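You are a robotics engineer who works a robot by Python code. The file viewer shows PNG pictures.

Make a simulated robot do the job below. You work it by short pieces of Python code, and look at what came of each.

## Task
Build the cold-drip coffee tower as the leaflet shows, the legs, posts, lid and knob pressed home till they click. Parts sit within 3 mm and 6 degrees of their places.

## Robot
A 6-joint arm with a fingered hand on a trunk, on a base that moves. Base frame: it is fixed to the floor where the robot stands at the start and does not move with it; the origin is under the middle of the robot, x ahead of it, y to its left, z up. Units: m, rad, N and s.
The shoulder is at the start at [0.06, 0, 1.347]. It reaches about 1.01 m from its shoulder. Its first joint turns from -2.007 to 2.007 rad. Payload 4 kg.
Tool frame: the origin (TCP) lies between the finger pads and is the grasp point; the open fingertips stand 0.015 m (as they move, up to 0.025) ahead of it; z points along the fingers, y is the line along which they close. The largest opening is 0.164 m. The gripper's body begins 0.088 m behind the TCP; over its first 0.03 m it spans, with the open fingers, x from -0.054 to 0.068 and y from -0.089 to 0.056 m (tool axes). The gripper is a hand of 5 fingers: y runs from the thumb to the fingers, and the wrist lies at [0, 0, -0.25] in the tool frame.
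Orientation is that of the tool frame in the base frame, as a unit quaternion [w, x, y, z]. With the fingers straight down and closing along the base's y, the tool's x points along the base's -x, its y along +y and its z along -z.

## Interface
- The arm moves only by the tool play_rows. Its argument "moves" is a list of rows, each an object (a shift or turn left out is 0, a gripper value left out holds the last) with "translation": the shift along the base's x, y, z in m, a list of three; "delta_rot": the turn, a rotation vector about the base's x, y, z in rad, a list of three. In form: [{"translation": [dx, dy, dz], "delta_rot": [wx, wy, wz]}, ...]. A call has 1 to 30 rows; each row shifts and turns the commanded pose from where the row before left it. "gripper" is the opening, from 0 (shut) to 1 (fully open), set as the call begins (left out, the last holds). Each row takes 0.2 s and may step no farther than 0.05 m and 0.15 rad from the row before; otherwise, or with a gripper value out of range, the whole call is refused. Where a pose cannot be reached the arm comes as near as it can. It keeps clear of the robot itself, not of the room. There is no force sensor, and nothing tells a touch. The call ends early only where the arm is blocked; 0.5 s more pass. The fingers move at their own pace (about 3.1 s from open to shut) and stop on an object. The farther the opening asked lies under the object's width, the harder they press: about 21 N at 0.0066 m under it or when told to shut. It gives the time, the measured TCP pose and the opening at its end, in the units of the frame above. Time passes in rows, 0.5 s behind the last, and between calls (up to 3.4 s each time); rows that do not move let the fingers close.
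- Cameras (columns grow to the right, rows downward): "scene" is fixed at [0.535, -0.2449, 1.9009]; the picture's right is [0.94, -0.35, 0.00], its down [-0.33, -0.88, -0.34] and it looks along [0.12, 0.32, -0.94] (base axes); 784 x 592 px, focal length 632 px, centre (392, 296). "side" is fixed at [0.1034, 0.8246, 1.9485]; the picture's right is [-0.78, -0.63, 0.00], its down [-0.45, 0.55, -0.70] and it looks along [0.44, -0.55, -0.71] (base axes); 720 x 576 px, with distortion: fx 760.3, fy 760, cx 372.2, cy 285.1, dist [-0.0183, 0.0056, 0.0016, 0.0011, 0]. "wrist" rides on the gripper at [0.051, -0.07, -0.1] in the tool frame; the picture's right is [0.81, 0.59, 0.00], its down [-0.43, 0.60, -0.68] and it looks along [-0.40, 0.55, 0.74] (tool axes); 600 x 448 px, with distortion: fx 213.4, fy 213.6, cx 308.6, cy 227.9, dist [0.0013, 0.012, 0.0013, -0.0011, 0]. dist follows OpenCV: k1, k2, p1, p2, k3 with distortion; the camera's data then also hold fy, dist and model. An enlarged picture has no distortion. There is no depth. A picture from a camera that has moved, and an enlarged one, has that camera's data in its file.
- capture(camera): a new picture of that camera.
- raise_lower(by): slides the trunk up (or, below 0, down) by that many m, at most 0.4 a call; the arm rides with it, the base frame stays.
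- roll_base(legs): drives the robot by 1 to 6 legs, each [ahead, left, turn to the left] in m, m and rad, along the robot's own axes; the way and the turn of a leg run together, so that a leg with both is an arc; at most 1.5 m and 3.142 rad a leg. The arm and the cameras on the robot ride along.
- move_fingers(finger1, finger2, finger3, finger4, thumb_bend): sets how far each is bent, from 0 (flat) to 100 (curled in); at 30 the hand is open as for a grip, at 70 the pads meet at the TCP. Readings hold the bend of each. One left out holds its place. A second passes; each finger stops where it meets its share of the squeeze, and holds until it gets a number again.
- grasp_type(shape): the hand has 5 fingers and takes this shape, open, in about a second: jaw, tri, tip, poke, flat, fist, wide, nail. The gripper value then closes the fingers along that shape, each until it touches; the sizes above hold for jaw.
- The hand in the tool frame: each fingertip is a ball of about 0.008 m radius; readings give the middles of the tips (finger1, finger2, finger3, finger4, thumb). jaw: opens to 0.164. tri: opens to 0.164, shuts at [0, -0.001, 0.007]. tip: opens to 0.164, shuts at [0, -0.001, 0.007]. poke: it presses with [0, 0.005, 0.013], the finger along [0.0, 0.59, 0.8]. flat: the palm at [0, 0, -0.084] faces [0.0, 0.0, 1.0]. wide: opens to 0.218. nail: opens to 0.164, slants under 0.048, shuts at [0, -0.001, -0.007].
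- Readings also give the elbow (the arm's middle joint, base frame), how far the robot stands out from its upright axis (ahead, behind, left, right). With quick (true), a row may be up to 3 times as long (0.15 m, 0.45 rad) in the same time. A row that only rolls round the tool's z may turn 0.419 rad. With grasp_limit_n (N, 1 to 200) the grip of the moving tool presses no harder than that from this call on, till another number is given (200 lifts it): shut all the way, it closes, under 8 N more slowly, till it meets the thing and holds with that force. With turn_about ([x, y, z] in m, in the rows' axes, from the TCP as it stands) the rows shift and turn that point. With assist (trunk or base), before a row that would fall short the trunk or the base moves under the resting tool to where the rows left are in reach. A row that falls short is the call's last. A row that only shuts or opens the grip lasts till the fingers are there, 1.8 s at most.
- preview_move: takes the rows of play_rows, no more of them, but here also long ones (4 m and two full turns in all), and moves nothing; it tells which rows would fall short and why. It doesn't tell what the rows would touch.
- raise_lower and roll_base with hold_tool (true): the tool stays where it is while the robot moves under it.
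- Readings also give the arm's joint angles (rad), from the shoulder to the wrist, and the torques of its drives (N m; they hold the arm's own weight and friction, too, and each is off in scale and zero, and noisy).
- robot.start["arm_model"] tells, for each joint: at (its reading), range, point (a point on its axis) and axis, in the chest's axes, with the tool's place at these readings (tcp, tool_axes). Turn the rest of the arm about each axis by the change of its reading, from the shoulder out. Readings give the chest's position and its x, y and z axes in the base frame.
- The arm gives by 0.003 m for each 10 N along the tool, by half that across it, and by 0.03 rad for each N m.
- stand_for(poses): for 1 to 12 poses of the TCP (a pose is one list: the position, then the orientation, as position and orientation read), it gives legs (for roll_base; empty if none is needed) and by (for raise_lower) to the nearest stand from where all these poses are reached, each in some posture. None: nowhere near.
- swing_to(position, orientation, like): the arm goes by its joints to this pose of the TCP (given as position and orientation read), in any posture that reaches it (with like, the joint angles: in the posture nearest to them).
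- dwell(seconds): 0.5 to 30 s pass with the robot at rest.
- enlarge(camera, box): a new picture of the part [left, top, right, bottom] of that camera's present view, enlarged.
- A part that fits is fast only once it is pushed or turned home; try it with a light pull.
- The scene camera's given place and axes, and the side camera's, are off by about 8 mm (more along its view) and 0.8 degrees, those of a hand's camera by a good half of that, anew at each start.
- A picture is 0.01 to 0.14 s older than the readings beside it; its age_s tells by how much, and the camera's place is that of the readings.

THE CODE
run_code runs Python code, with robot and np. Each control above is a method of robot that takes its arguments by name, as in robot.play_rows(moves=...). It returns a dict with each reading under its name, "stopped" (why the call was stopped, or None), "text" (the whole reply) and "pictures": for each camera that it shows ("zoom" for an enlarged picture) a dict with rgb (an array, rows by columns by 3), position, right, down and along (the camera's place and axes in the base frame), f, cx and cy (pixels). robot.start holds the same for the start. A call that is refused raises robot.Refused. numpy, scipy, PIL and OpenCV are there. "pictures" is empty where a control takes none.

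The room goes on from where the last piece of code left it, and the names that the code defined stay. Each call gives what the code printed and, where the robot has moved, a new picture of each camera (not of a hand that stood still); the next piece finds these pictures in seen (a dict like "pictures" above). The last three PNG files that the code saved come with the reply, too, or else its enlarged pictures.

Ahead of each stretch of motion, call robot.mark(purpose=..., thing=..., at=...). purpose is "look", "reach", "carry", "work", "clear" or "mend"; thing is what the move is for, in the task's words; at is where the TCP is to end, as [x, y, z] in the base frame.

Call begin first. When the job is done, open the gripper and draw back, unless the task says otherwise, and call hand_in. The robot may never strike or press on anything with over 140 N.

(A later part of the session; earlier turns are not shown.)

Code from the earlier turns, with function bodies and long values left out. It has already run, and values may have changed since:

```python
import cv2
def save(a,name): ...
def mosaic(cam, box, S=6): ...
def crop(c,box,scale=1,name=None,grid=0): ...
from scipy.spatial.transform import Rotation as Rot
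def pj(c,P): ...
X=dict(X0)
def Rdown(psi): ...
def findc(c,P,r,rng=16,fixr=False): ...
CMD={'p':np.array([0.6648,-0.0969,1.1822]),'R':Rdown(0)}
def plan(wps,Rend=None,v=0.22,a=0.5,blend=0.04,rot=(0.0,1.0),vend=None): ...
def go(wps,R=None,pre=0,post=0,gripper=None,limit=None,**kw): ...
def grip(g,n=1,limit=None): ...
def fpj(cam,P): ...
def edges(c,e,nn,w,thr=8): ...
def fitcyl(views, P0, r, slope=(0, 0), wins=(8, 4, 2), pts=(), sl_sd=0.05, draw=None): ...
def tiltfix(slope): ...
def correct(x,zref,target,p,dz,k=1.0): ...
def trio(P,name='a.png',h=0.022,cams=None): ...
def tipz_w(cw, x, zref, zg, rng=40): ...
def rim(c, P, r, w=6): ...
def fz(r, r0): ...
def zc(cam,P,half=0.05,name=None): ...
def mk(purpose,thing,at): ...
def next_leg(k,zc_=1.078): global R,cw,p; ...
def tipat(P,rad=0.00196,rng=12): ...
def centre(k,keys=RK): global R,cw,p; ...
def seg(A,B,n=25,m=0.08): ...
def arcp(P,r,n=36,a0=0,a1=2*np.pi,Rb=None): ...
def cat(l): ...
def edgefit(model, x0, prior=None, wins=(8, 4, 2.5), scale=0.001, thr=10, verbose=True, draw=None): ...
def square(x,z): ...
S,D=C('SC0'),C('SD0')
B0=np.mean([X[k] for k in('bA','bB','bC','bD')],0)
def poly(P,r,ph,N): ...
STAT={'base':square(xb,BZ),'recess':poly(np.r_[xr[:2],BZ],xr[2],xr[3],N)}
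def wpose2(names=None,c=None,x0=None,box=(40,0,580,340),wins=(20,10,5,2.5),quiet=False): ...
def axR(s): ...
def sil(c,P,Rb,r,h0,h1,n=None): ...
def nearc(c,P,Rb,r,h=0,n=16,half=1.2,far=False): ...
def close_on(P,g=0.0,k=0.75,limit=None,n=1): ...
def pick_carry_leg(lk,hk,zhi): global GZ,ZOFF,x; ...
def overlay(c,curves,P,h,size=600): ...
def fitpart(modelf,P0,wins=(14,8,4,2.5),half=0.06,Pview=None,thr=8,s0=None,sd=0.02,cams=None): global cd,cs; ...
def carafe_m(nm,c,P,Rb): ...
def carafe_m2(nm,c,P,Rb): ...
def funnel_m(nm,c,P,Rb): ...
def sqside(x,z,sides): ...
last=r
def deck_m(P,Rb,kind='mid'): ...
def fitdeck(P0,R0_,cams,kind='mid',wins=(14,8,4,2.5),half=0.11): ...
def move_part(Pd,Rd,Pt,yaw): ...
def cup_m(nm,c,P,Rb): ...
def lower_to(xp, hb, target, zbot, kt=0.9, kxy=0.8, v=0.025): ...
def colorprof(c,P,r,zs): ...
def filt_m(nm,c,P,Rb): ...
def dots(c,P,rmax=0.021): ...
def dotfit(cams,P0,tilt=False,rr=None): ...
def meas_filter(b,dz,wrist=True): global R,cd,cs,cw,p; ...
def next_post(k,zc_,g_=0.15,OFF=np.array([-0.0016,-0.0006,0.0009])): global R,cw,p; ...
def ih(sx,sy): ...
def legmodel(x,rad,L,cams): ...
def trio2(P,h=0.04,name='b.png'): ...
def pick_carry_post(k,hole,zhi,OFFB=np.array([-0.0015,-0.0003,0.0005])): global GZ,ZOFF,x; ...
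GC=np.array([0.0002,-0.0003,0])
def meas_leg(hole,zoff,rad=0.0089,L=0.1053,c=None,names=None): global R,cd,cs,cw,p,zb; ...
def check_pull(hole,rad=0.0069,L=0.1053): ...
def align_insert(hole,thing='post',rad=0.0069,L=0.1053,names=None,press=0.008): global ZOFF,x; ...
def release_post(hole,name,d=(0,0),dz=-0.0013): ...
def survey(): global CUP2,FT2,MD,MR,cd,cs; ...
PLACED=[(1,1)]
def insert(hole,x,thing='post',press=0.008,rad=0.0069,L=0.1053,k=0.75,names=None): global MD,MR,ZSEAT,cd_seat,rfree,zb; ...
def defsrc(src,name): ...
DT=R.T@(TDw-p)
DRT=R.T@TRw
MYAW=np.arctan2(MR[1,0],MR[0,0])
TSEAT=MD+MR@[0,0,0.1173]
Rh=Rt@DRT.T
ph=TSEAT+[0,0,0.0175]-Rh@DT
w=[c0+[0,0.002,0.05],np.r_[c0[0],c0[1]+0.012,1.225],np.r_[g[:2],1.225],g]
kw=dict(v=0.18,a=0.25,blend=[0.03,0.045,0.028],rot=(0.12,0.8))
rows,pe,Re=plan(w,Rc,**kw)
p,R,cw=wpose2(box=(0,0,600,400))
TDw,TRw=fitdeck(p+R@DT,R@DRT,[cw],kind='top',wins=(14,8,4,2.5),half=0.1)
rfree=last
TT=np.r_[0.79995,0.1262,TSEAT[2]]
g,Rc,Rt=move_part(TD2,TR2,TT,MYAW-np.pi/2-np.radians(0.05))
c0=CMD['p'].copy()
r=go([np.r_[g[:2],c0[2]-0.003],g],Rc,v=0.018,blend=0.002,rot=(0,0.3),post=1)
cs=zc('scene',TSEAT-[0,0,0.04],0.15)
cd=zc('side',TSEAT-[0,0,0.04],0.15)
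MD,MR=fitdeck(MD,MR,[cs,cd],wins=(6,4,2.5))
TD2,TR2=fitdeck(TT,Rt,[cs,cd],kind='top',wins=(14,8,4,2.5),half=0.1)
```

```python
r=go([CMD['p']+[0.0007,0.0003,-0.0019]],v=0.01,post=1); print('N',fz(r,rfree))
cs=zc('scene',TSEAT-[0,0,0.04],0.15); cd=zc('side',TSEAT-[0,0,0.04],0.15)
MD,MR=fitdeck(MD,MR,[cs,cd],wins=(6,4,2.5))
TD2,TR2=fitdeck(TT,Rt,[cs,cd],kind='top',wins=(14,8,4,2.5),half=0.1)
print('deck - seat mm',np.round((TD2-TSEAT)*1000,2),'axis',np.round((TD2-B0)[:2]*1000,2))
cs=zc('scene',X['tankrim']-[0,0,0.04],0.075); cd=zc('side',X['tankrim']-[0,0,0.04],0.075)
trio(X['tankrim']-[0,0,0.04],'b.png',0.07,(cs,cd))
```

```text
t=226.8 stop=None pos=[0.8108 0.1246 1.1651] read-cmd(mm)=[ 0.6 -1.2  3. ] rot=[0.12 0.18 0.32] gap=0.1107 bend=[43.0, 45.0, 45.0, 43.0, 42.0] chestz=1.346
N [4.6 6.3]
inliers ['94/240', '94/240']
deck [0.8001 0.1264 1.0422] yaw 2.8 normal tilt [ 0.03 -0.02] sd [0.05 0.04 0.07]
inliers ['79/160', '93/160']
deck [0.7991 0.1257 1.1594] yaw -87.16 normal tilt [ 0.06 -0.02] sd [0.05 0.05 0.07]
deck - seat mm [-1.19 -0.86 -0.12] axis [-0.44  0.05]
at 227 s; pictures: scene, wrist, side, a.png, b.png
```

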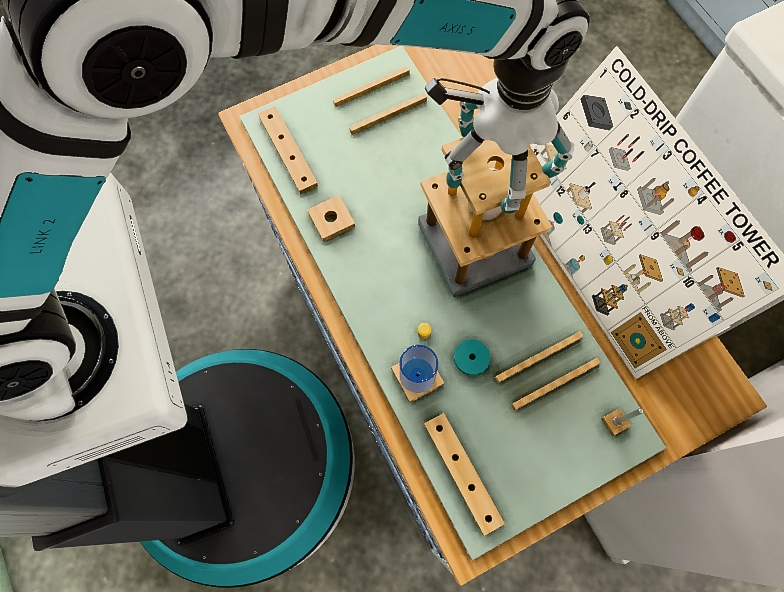

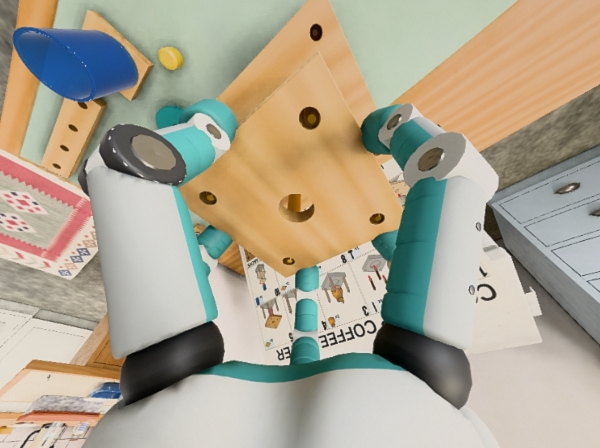

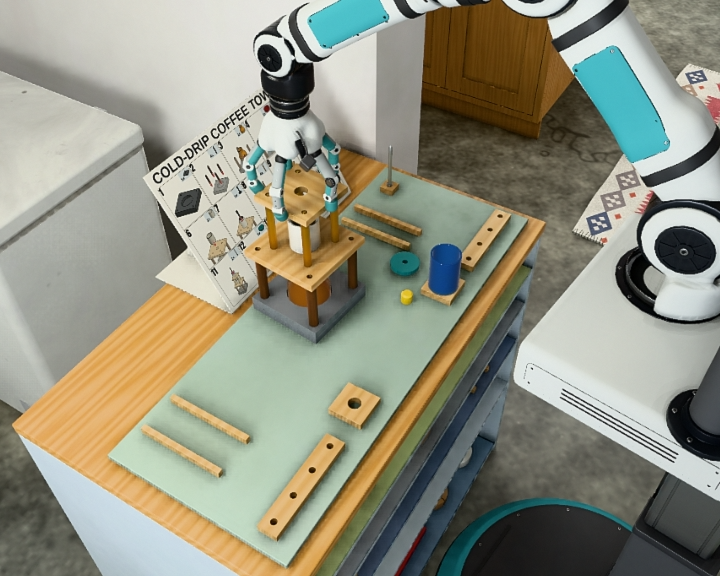

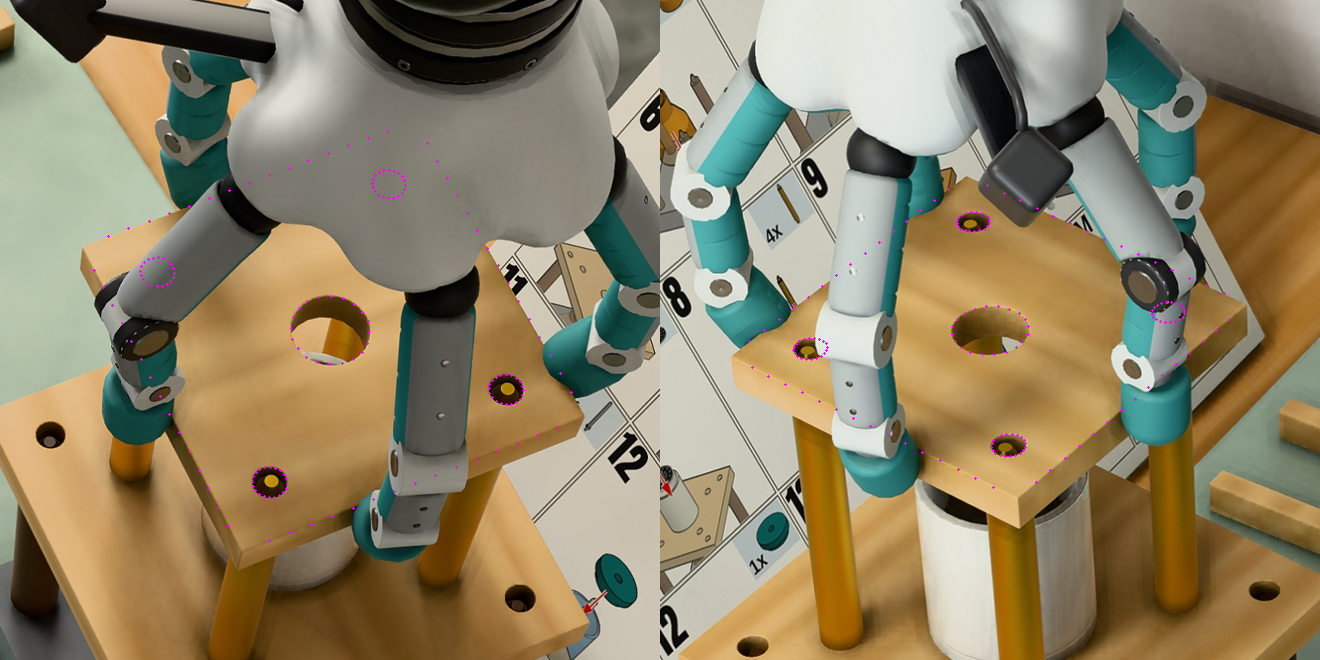

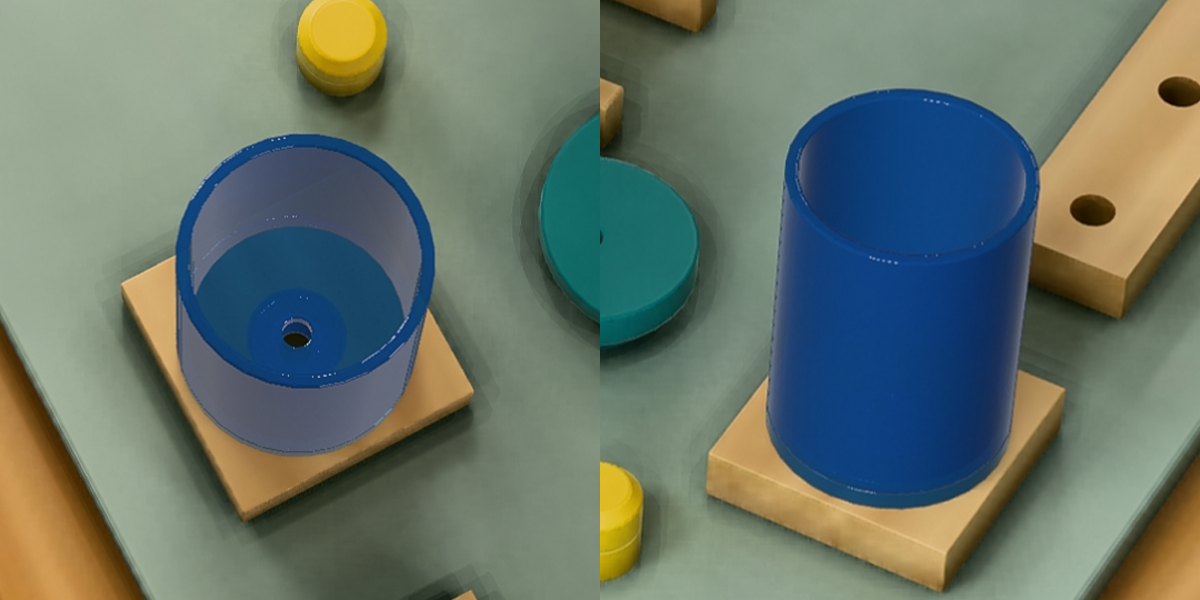

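```python
def tank_m(nm,c,P,Rb): return [arcp(P,0.029,60,Rb=Rb),arcp(P,0.026,60,Rb=Rb),sil(c,P,Rb,0.029,-0.078,-0.03),nearc(c,P,Rb,0.029,-0.080,n=24)]
xk=fitpart(tank_m,X['tankrim'],half=0.07,wins=(8,4,2.5),cams={'s':cs,'d':cd},Pview=X['tankrim']-[0,0,0.04])
print(X['tankrim'])
print([X[k] for k in ('LA','LB','LC','LD')])
print(S['rgb'].shape,[pj(S,X[k])[0] for k in ('LA','LB','LC','LD')])
A_=np.float32([pj(S,X[k])[0] for k in ('LA','LB','LC','LD')])
import itertools
print([round(np.linalg.norm(X[a]-X[b]),3) for a,b in itertools.combinations(('LA','LB','LC','LD'),2)])
```

```text
inliers ['179/224', '169/224']
part [ 0.6227 -0.058   0.9853] tilt [-0.05 -0.06] sd [0.05 0.06 0.09] [0.06 0.07]
[ 0.6226 -0.058   0.9853]
[array([0.7389, 0.1809, 1.0395]), array([0.8548, 0.1863, 1.0394]), array([0.8601, 0.0703, 1.0394]), array([0.7444, 0.0653, 1.0395])]
(3540, 2880, 3) [array([1348.2463, 1124.8091]), array([1754.6691,  969.1656]), array([1959.3962, 1339.5155]), array([1539.9793, 1505.2133])]
[np.float64(0.116), np.float64(0.164), np.float64(0.116), np.float64(0.116), np.float64(0.164), np.float64(0.116)]
at 227 s; pictures: a.png
```

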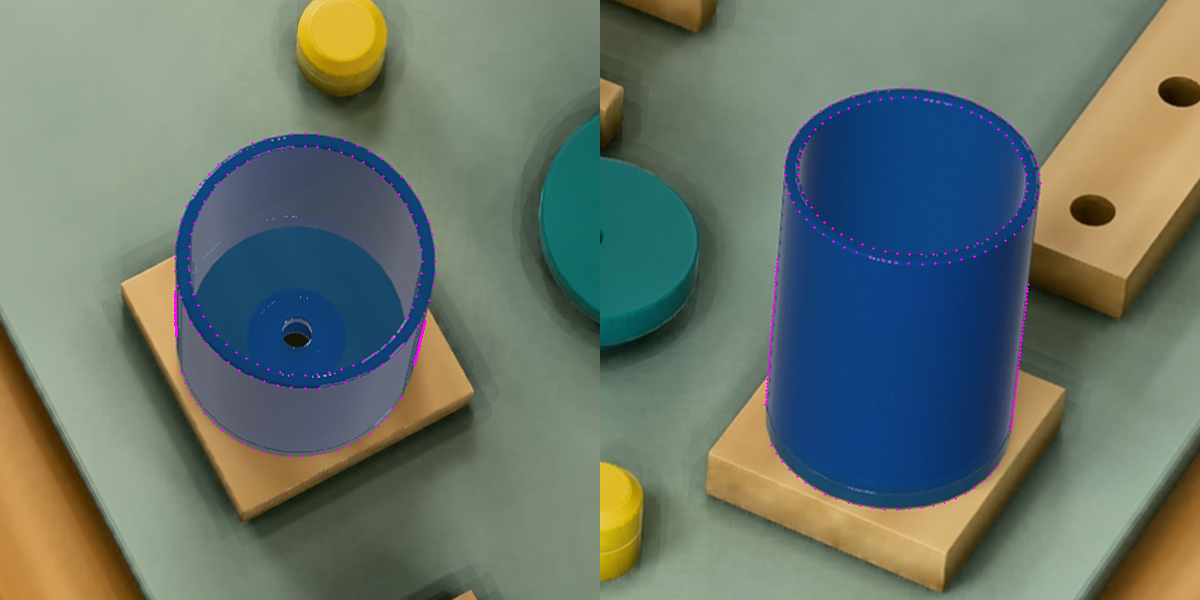

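```python
c0_=robot.start['pictures']['scene']
# leaflet corners in the plain scene picture
cn=np.float32([[616,46],[786+10,297],[636,378],[478,205]])
im=mosaic('scene',[500,30,784,400])
sv=lambda q:(np.float32(q)-[500,30])*6
M=cv2.getPerspectiveTransform(np.float32(sv(cn)),np.float32([[0,0],[2000,0],[2000,1400],[0,1400]]))
out=cv2.warpPerspective(im['rgb'],M,(2000,1400),flags=cv2.INTER_CUBIC)
save(out[500:1400,0:2000],'a.png')
uv=pj(S,np.array([0.97,0.1,1.0]))[0]; print(uv)
crop(S,[1900,300,2880,2100],0.7,'b.png');
```

```text
[2260.4626 1179.5098]
at 227 s; pictures: a.png, b.png
```

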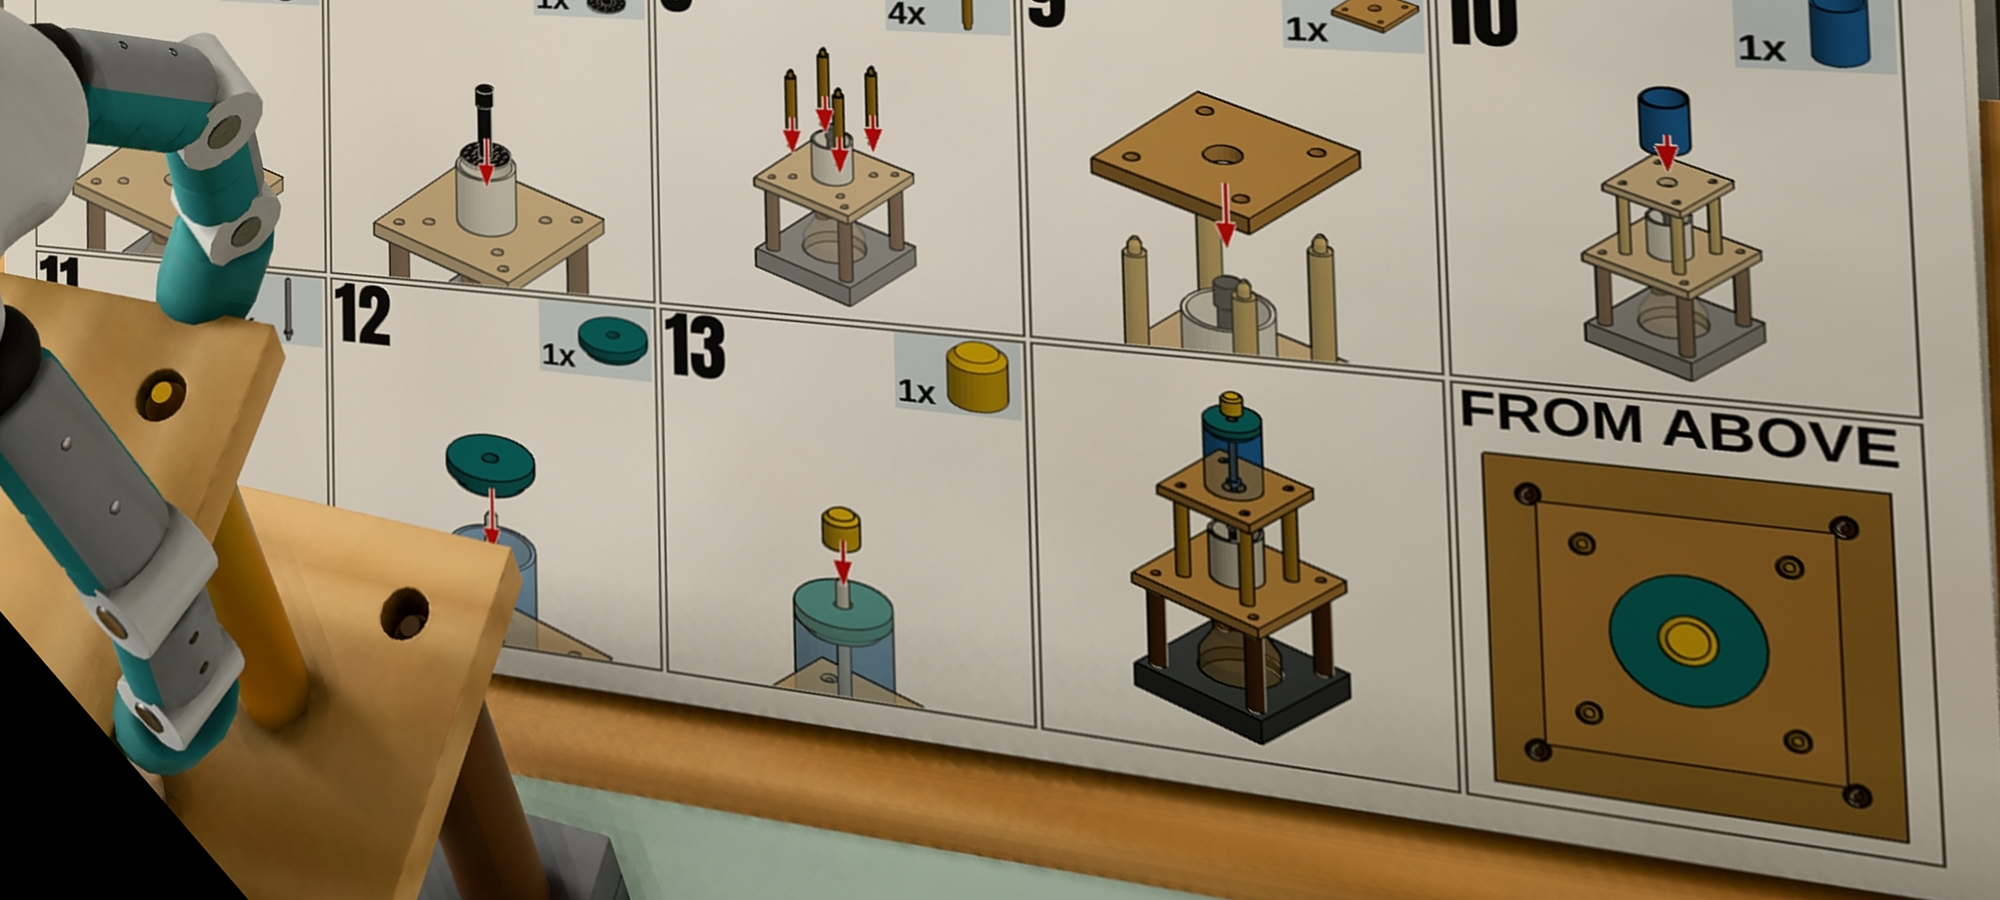

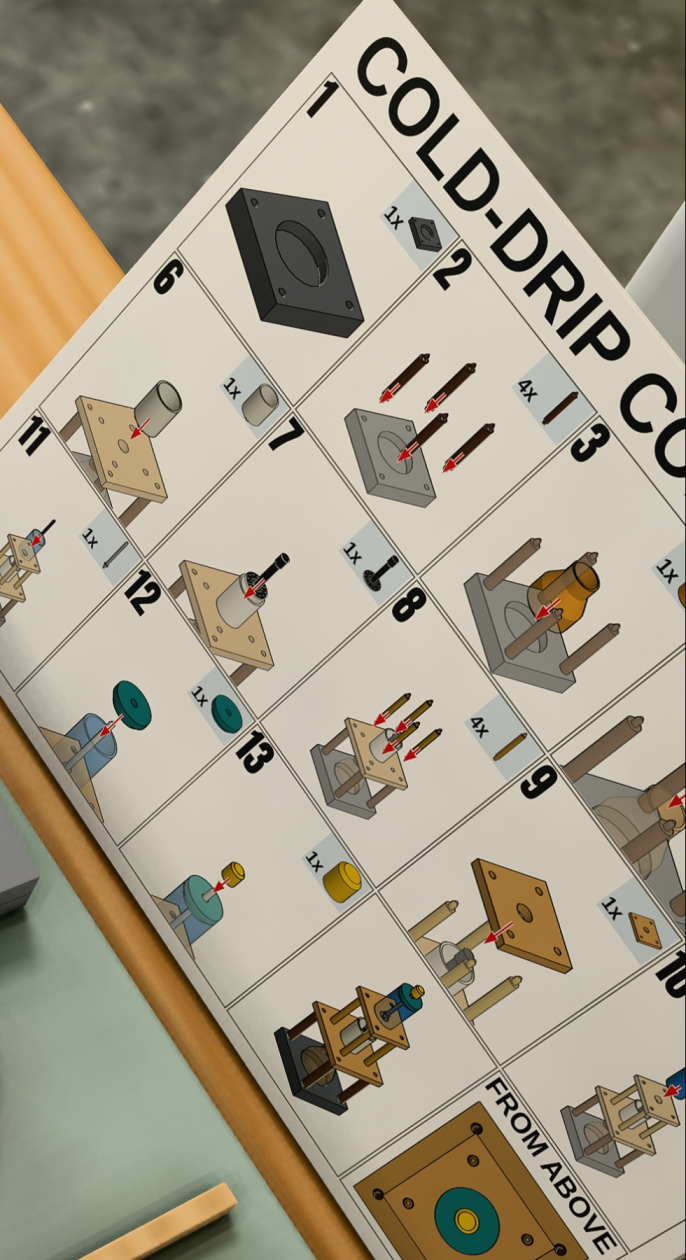

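```python
PSI=-87.0; RP=Rdown(PSI)
mk('clear','top deck',CMD['p']+[0,0,0.05])
r=grip(0.64,limit=200)
TK=xk[:3].copy(); TG=np.r_[TK[:2],TK[2]-0.0135]-RP@GC
OFF=np.array([-0.0008,0.0,0.0008]); g=TG-OFF+[0,0,0.042]; c0=CMD['p'].copy()
mk('reach','blue tank',TG)
w=[np.r_[c0[:2],1.225],np.r_[c0[:2]+(g[:2]-c0[:2])*0.62,1.215],np.r_[g[:2],1.09],g]; kw=dict(v=0.22,a=0.35,blend=[0.028,0.06,0.04],rot=(0.2,0.7))
rows,pe,Re=plan(w,RP,**kw); print(len(rows),robot.preview_move(moves=rows[:30])['text'].split('\n')[0])
r=go(w,RP,post=1,**kw)
cs=zc('scene',TSEAT-[0,0,0.05],0.15); cd=zc('side',TSEAT-[0,0,0.05],0.15)
MD,MR=fitdeck(MD,MR,[cs,cd],wins=(6,4,2.5)); STAT['middeck']=deck_m(MD,MR)
TD2,TR2=fitdeck(TD2,TR2,[cs,cd],kind='top',wins=(8,4,2.5),half=0.1); STAT['topdeck']=deck_m(TD2,TR2,'top')
print('top deck - axis',np.round((TD2-B0)[:2]*1000,2))
import shutil,os
for k in list(STAT):
    if k.startswith('post'): STAT.pop(k)
save(np.hstack([overlay(c,[STAT['topdeck'][0]],TSEAT-[0,0,0.04],0.13,size=700) for c in (cs,cd)]),'b.png')
p,R,cw=wpose2(box=(0,0,600,400))
xk=fitpart(tank_m,TK,half=0.07,wins=(8,4,2.5),Pview=TK-[0,0,0.03]); print('grip target - tcp',np.round((np.r_[xk[:2],xk[2]-0.0135]-R@GC-p)*1000,2))
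```

```text
t=228.4 stop=None pos=[0.8101 0.1258 1.1624] read-cmd(mm)=[-0.1  0.   0.3] rot=[0.12 0.34 0.32] gap=0.1409 bend=[36.0, 36.0, 36.0, 36.0, 36.0] chestz=1.346
14 every row is in reach
t=232.4 stop=None pos=[ 0.6226 -0.0575  1.0143] read-cmd(mm)=[-1.2  0.7  1.3] rot=[0.07 0.41 0.08] gap=0.1404 bend=[36.0, 36.0, 36.0, 36.0, 36.0] chestz=1.3471
inliers ['96/240', '95/240']
deck [0.8002 0.1265 1.0422] yaw 2.8 normal tilt [ 0.04 -0.02] sd [0.04 0.04 0.07]
inliers ['148/160', '143/160']
deck [0.7992 0.1259 1.1593] yaw -87.2 normal tilt [0.05 0.02] sd [0.03 0.03 0.05]
top deck - axis [-0.28  0.17]
wpose [ 0.6223 -0.057   1.0137] true-cmd [-1.49  1.15  0.72] rot [0.13 0.27 0.17] sd [0.06 0.07 0.1 ] ['147/788'] dev [-0.  -0.1 -0.2]
inliers ['165/224', '120/224', '150/224']
part [ 0.6228 -0.0581  0.9851] tilt [ 0.01 -0.05] sd [0.04 0.04 0.06] [0.04 0.04]
grip target - tcp [  0.78  -1.25 -42.09]
at 232 s; pictures: scene, wrist, side, b.png, a.png
```

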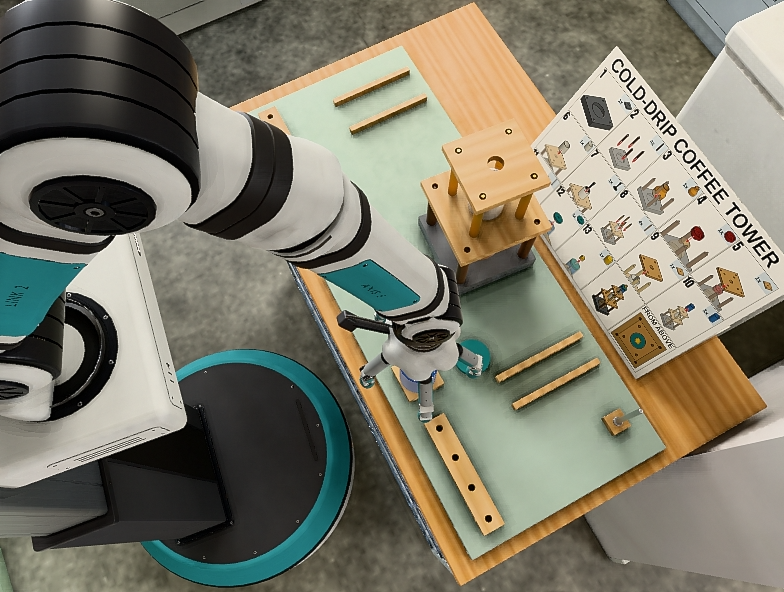

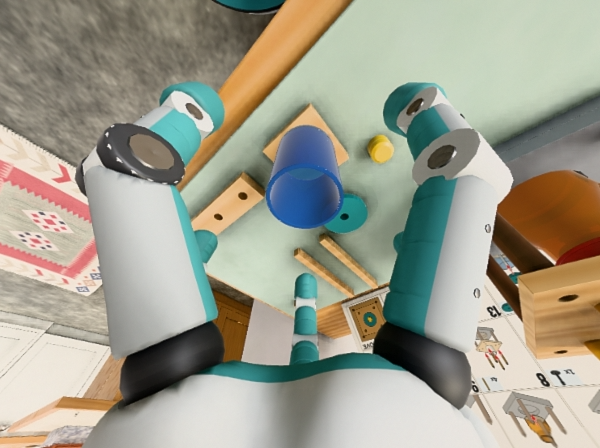

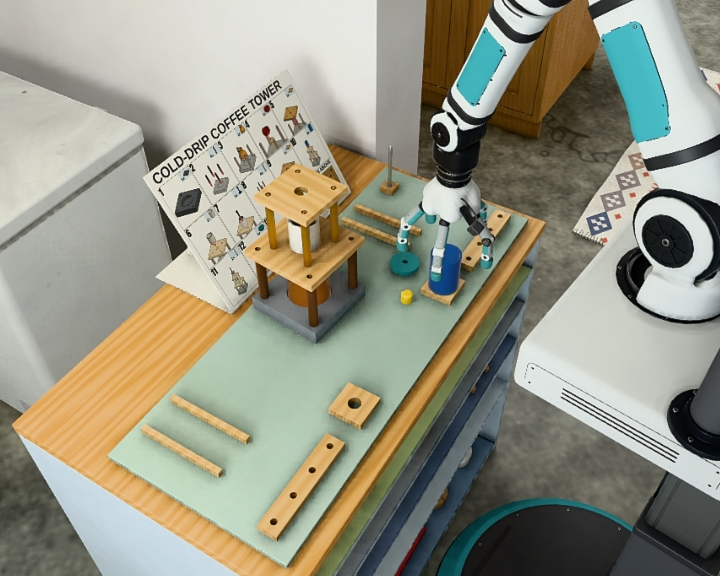

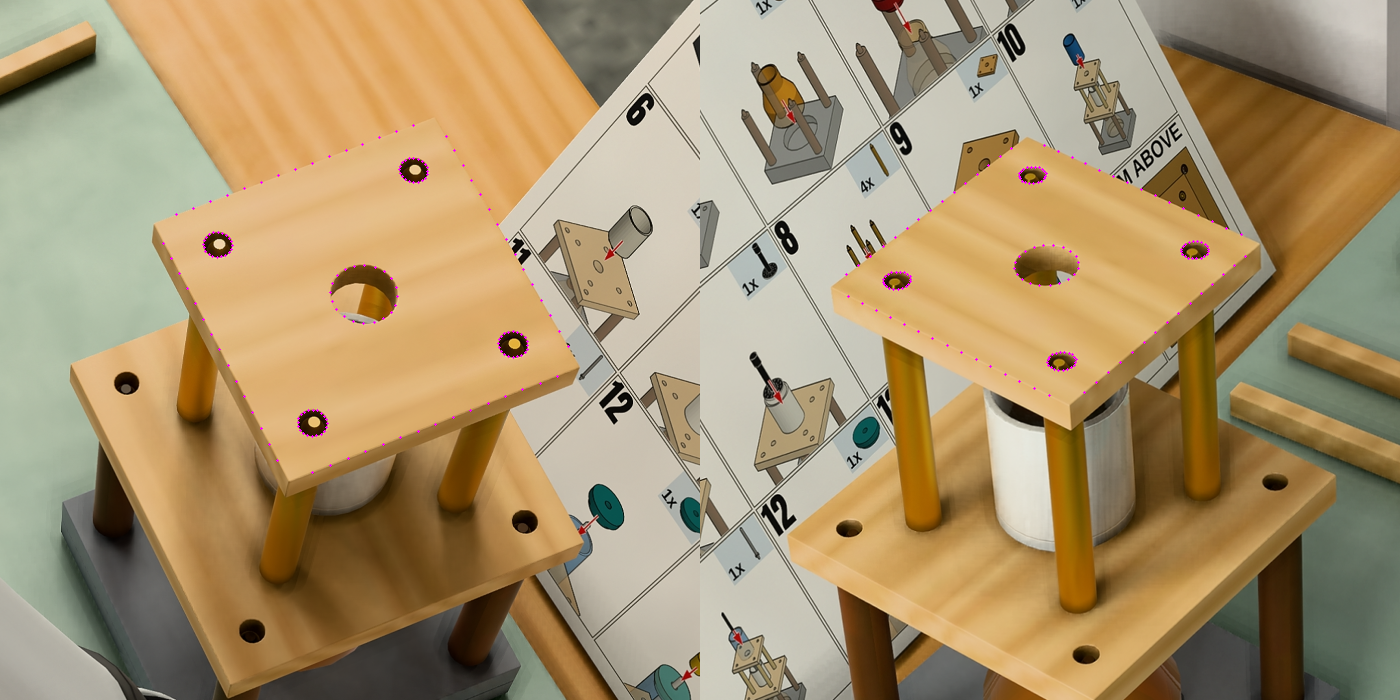

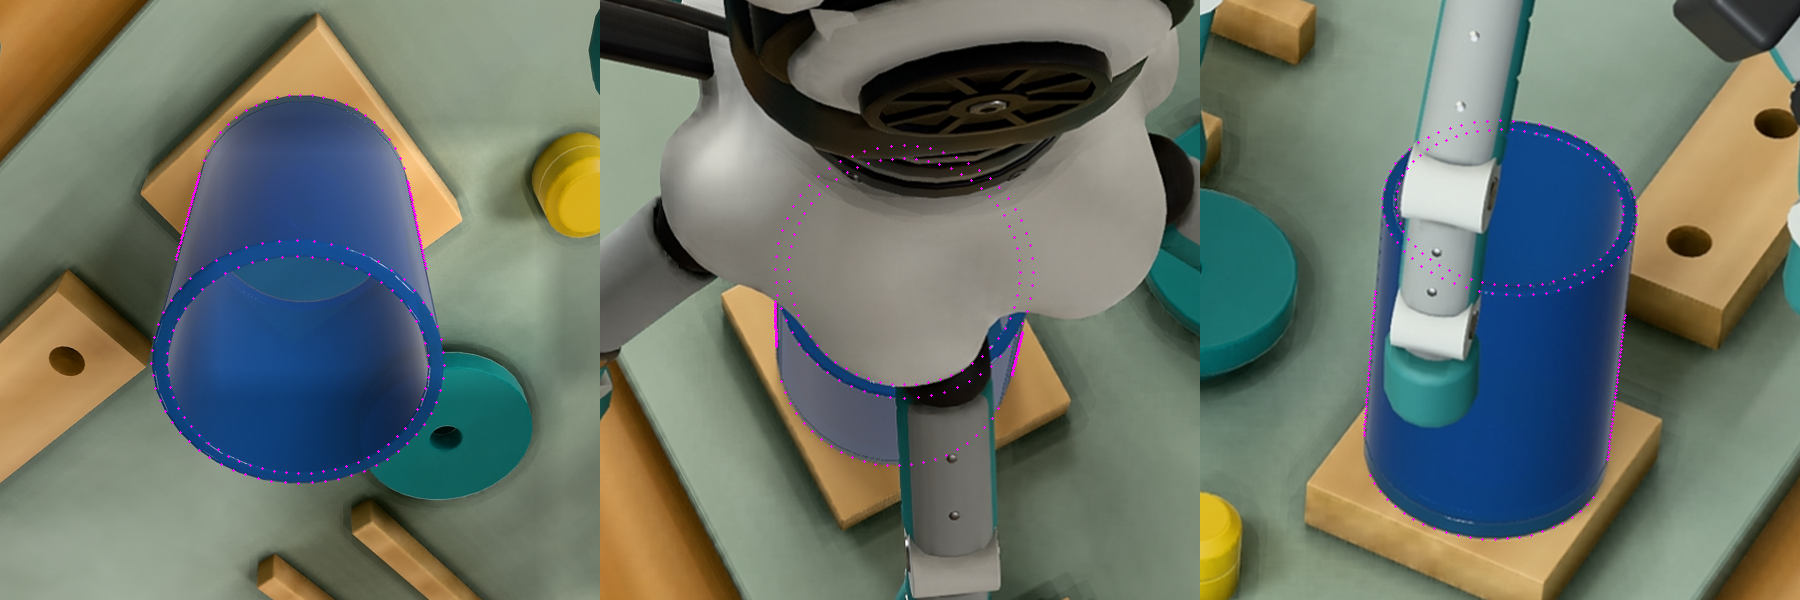

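```python
TK=xk[:3].copy(); d=np.r_[TK[:2],TK[2]-0.0135]-R@GC-p; d[:2]*=0.7
r=go([CMD['p']+d],v=0.06,a=0.2,gripper=0.345,post=1)
p,R,cw=wpose2(box=(0,0,600,400)); print('tank - grip centre mm',np.round((TK-(p+R@GC))*1000,2))
r=close_on(TK,limit=14,n=1); print(r['fingertips'])
STAT.pop('tankrim')
p,R,cw=wpose2(box=(0,0,600,400))
xk=fitpart(tank_m,TK,half=0.07,wins=(8,4,2.5),Pview=TK-[0,0,0.03]); KT=R.T@(xk[:3]-p); print('rim in tool',KT)
```

```text
t=234.2 stop=None pos=[ 0.6223 -0.0603  0.9706] read-cmd(mm)=[-2.  -1.3 -0.3] rot=[0.07 0.41 0.08] gap=0.0765 bend=[52.0, 52.0, 52.0, 52.0, 50.0] chestz=1.3471
wpose [ 0.6229 -0.0597  0.9711] true-cmd [-1.44 -0.71  0.15] rot [0.15 0.12 0.22] sd [0.1  0.07 0.1 ] ['76/788'] dev [1.2 0.  0.3]
tank - grip centre mm [ 0.18  1.49 14.07]
t=235.1 stop=None pos=[ 0.6239 -0.0594  0.9692] read-cmd(mm)=[-0.6 -1.5 -1.7] rot=[0.07 0.41 0.08] gap=0.0553 bend=[56.0, 57.0, 57.0, 57.0, 56.0] chestz=1.3471
[[0.0335, -0.0114, 0.0073], [0.0199, 0.0293, 0.007], [-0.0202, 0.0289, 0.0074], [-0.0335, -0.0111, 0.0068], [-0.0003, -0.0362, 0.0071]]
wpose [ 0.6247 -0.0584  0.9698] true-cmd [ 0.27 -0.5  -1.1 ] rot [0.01 0.2  0.11] sd [0.15 0.21 0.22] ['56/740'] dev [ 1.2  1.  -0.1]
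inliers ['37/224', '16/224', '114/224']
part [ 0.623  -0.0575  0.9858] tilt [0.35 0.3 ] sd [0.08 0.04 0.09] [0.07 0.07]
rim in tool [ 0.001  -0.0018 -0.0159]
at 235 s; pictures: scene, wrist, side, a.png
```

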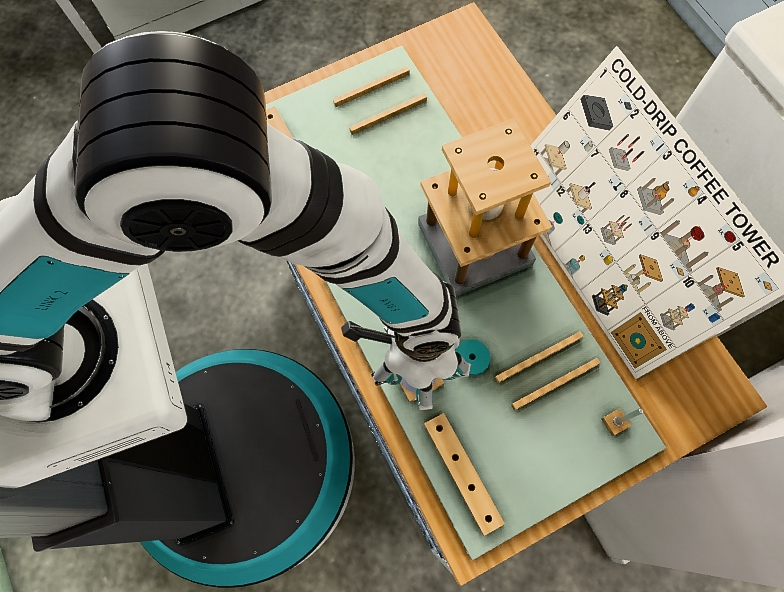

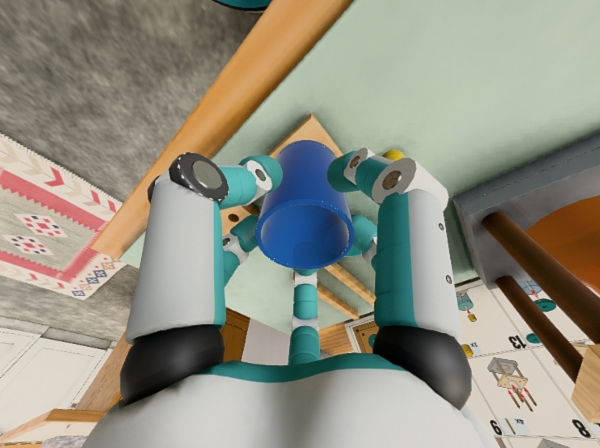

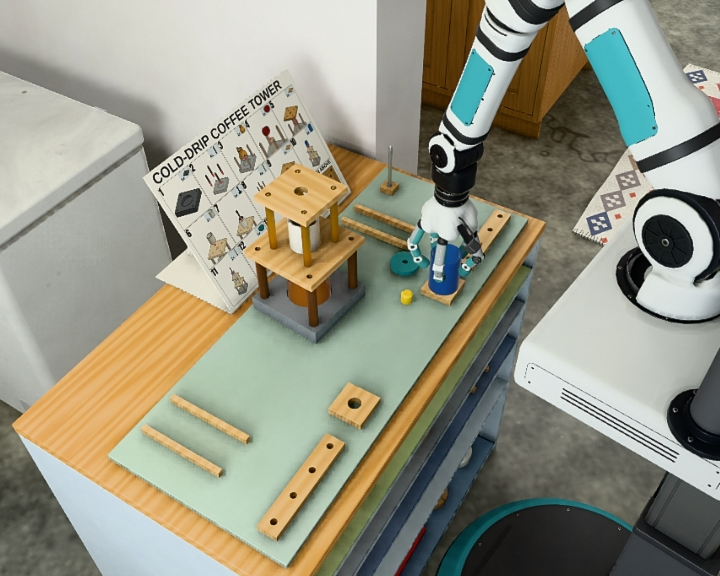

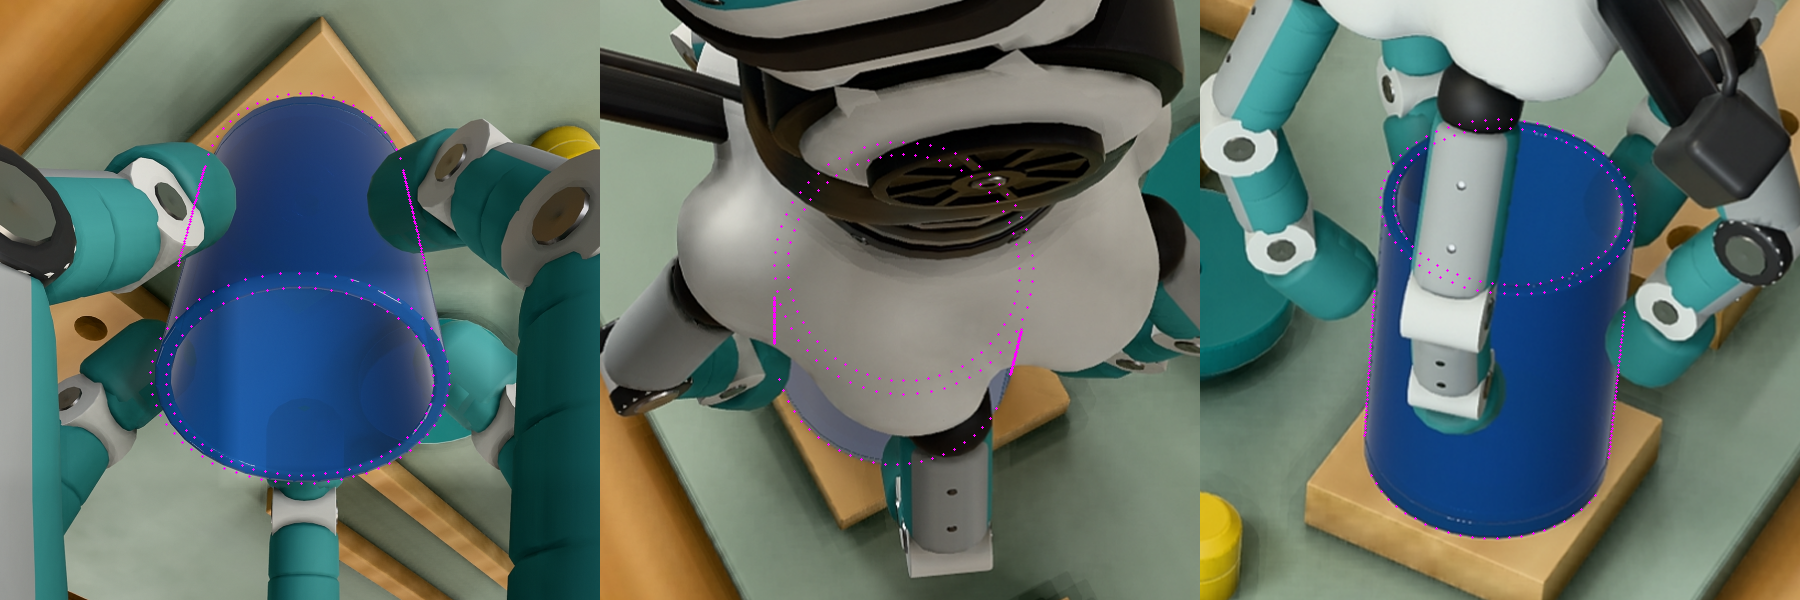

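```python
xw=fitpart(tank_m,xk[:3],half=0.07,wins=(14,8,4,2.5),cams={'w':cw}); KT=R.T@(xw[:3]-p); KA=R.T@axR(xw[3:])[:,2]; print('rim in tool',KT,KA)
hb=-0.080
Pt=np.r_[TD2[:2],TD2[2]+0.021+0.080]; ph=Pt-R@KT
g=ph-np.array([-0.0008,0.0002,0.001]); c0=CMD['p'].copy()
mk('carry','blue tank',ph-[0,0,0.021])
w=[np.r_[c0[:2],1.11],np.r_[c0[:2]+(g[:2]-c0[:2])*0.4,1.29],np.r_[g[:2],1.285],g]; kw=dict(v=0.2,a=0.3,blend=[0.07,0.06,0.03])
rows,pe,Re=plan(w,**kw); print(len(rows),robot.preview_move(moves=rows[:30])['text'].split('\n')[0])
Q=c0+np.cumsum([r_['translation'] for r_ in rows],0)
def sqd(q,c,Rm,h): u=np.abs(Rm.T@(q-c))[:2]; return np.linalg.norm(np.maximum(u-h,0))
for q in Q: print(np.round(q,3),'bottom',round(q[2]-0.078,3),'dist mid',round(sqd(q,MD,MR,0.075),3),'top',round(sqd(q,TD2,TR2,0.055),3))
```

```text
inliers ['87/224']
part [ 0.624  -0.0577  0.9846] tilt [ 0.03 -0.03] sd [0.06 0.04 0.06] [0.05 0.05]
rim in tool [ 0.0007 -0.0007 -0.0148] [-0.0002 -0.0031 -1.    ]
17 every row is in reach
[ 0.624 -0.058  0.976] bottom 0.898 dist mid 0.149 top 0.176
[ 0.624 -0.058  0.993] bottom 0.915 dist mid 0.149 top 0.176
[ 0.624 -0.058  1.02 ] bottom 0.942 dist mid 0.149 top 0.176
[ 0.625 -0.058  1.056] bottom 0.978 dist mid 0.148 top 0.175
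[ 0.628 -0.054  1.094] bottom 1.016 dist mid 0.143 top 0.17
[ 0.635 -0.047  1.131] bottom 1.053 dist mid 0.133 top 0.16
[ 0.646 -0.035  1.165] bottom 1.087 dist mid 0.117 top 0.145
[ 0.659 -0.022  1.198] bottom 1.12 dist mid 0.099 top 0.126
[ 0.672 -0.008  1.232] bottom 1.154 dist mid 0.08 top 0.107
[0.687 0.007 1.262] bottom 1.184 dist mid 0.058 top 0.085
[0.71  0.03  1.282] bottom 1.204 dist mid 0.026 top 0.053
[0.736 0.057 1.288] bottom 1.21 dist mid 0.0 top 0.016
[0.762 0.085 1.287] bottom 1.209 dist mid 0.0 top 0.0
[0.787 0.111 1.284] bottom 1.206 dist mid 0.0 top 0.0
[0.8   0.124 1.266] bottom 1.188 dist mid 0.0 top 0.0
[0.801 0.125 1.25 ] bottom 1.172 dist mid 0.0 top 0.0
[0.801 0.125 1.245] bottom 1.167 dist mid 0.0 top 0.0
at 235 s; pictures: scene, wrist, side, a.png
```

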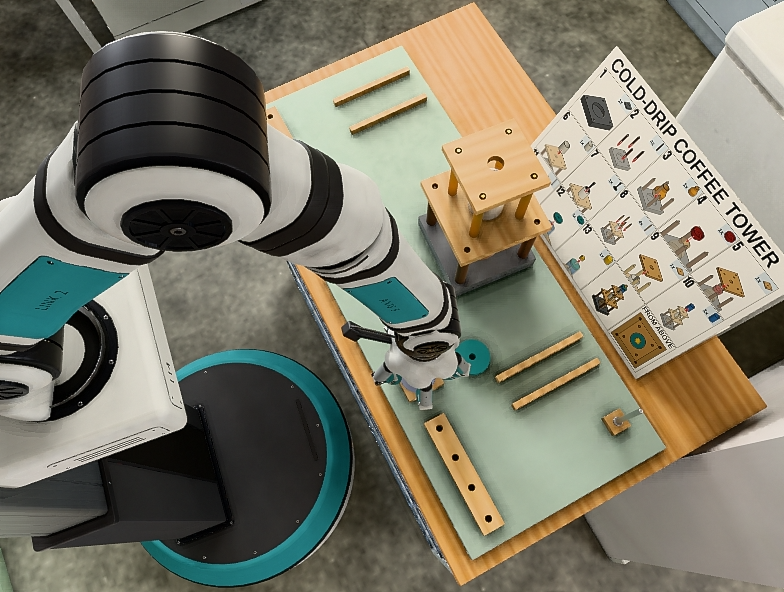

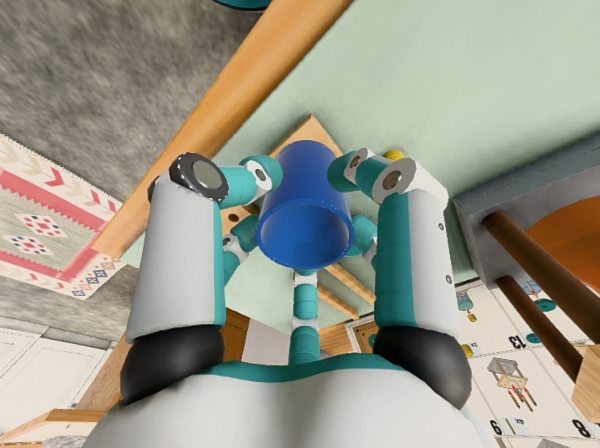

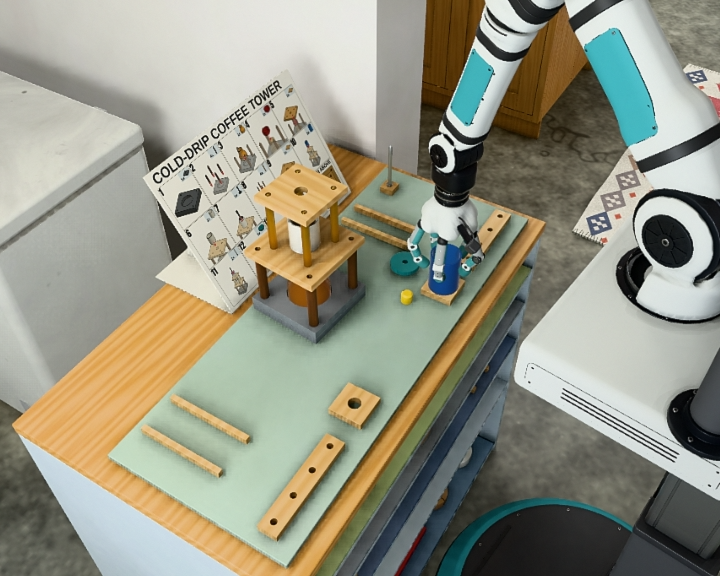

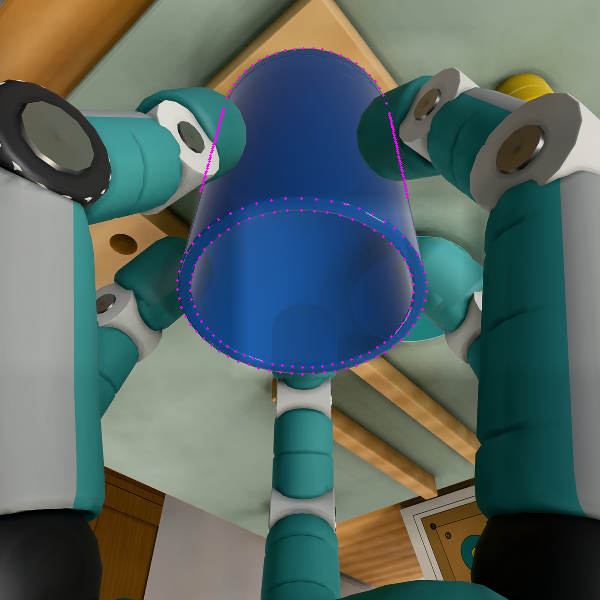

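```python
r=go(w,post=1,**kw); print(r['fingertips'])
p,R,cw=wpose2(box=(0,0,600,400))
xk=fitpart(tank_m,p+R@KT,half=0.085,wins=(14,8,4,2.5),Pview=p-[0,0,0.04]); print('rim in tool',R.T@(xk[:3]-p))
Bp=xk[:3]+hb*axR(xk[3:])[:,2]; print('bottom - hole mm',np.round((Bp-TD2)*1000,2))
trio(TD2+[0,0,0.012],'b.png',0.045)
```

```text
t=239.6 stop=None pos=[0.7996 0.1249 1.2447] read-cmd(mm)=[-1.2 -0.1  0.1] rot=[0.07 0.41 0.08] gap=0.0519 bend=[58.0, 58.0, 59.0, 58.0, 57.0] chestz=1.3463
[[0.0328, -0.01, 0.0056], [0.0188, 0.0269, 0.0058], [-0.0192, 0.0262, 0.0054], [-0.0312, -0.01, 0.0064], [0.0002, -0.0333, 0.0061]]
wpose [0.7986 0.1258 1.2454] true-cmd [-2.19  0.78  0.85] rot [0.09 0.23 0.16] sd [0.06 0.05 0.12] ['243/740'] dev [-0.4  0.5  0.1]
inliers ['64/224', '41/224', '95/224']
part [0.7982 0.1264 1.2609] tilt [-0.03  0.11] sd [0.05 0.04 0.05] [0.04 0.05]
rim in tool [ 0.0007 -0.0004 -0.0155]
bottom - hole mm [-0.97  0.35 21.55]
at 240 s; pictures: scene, wrist, side, a.png, b.png
```

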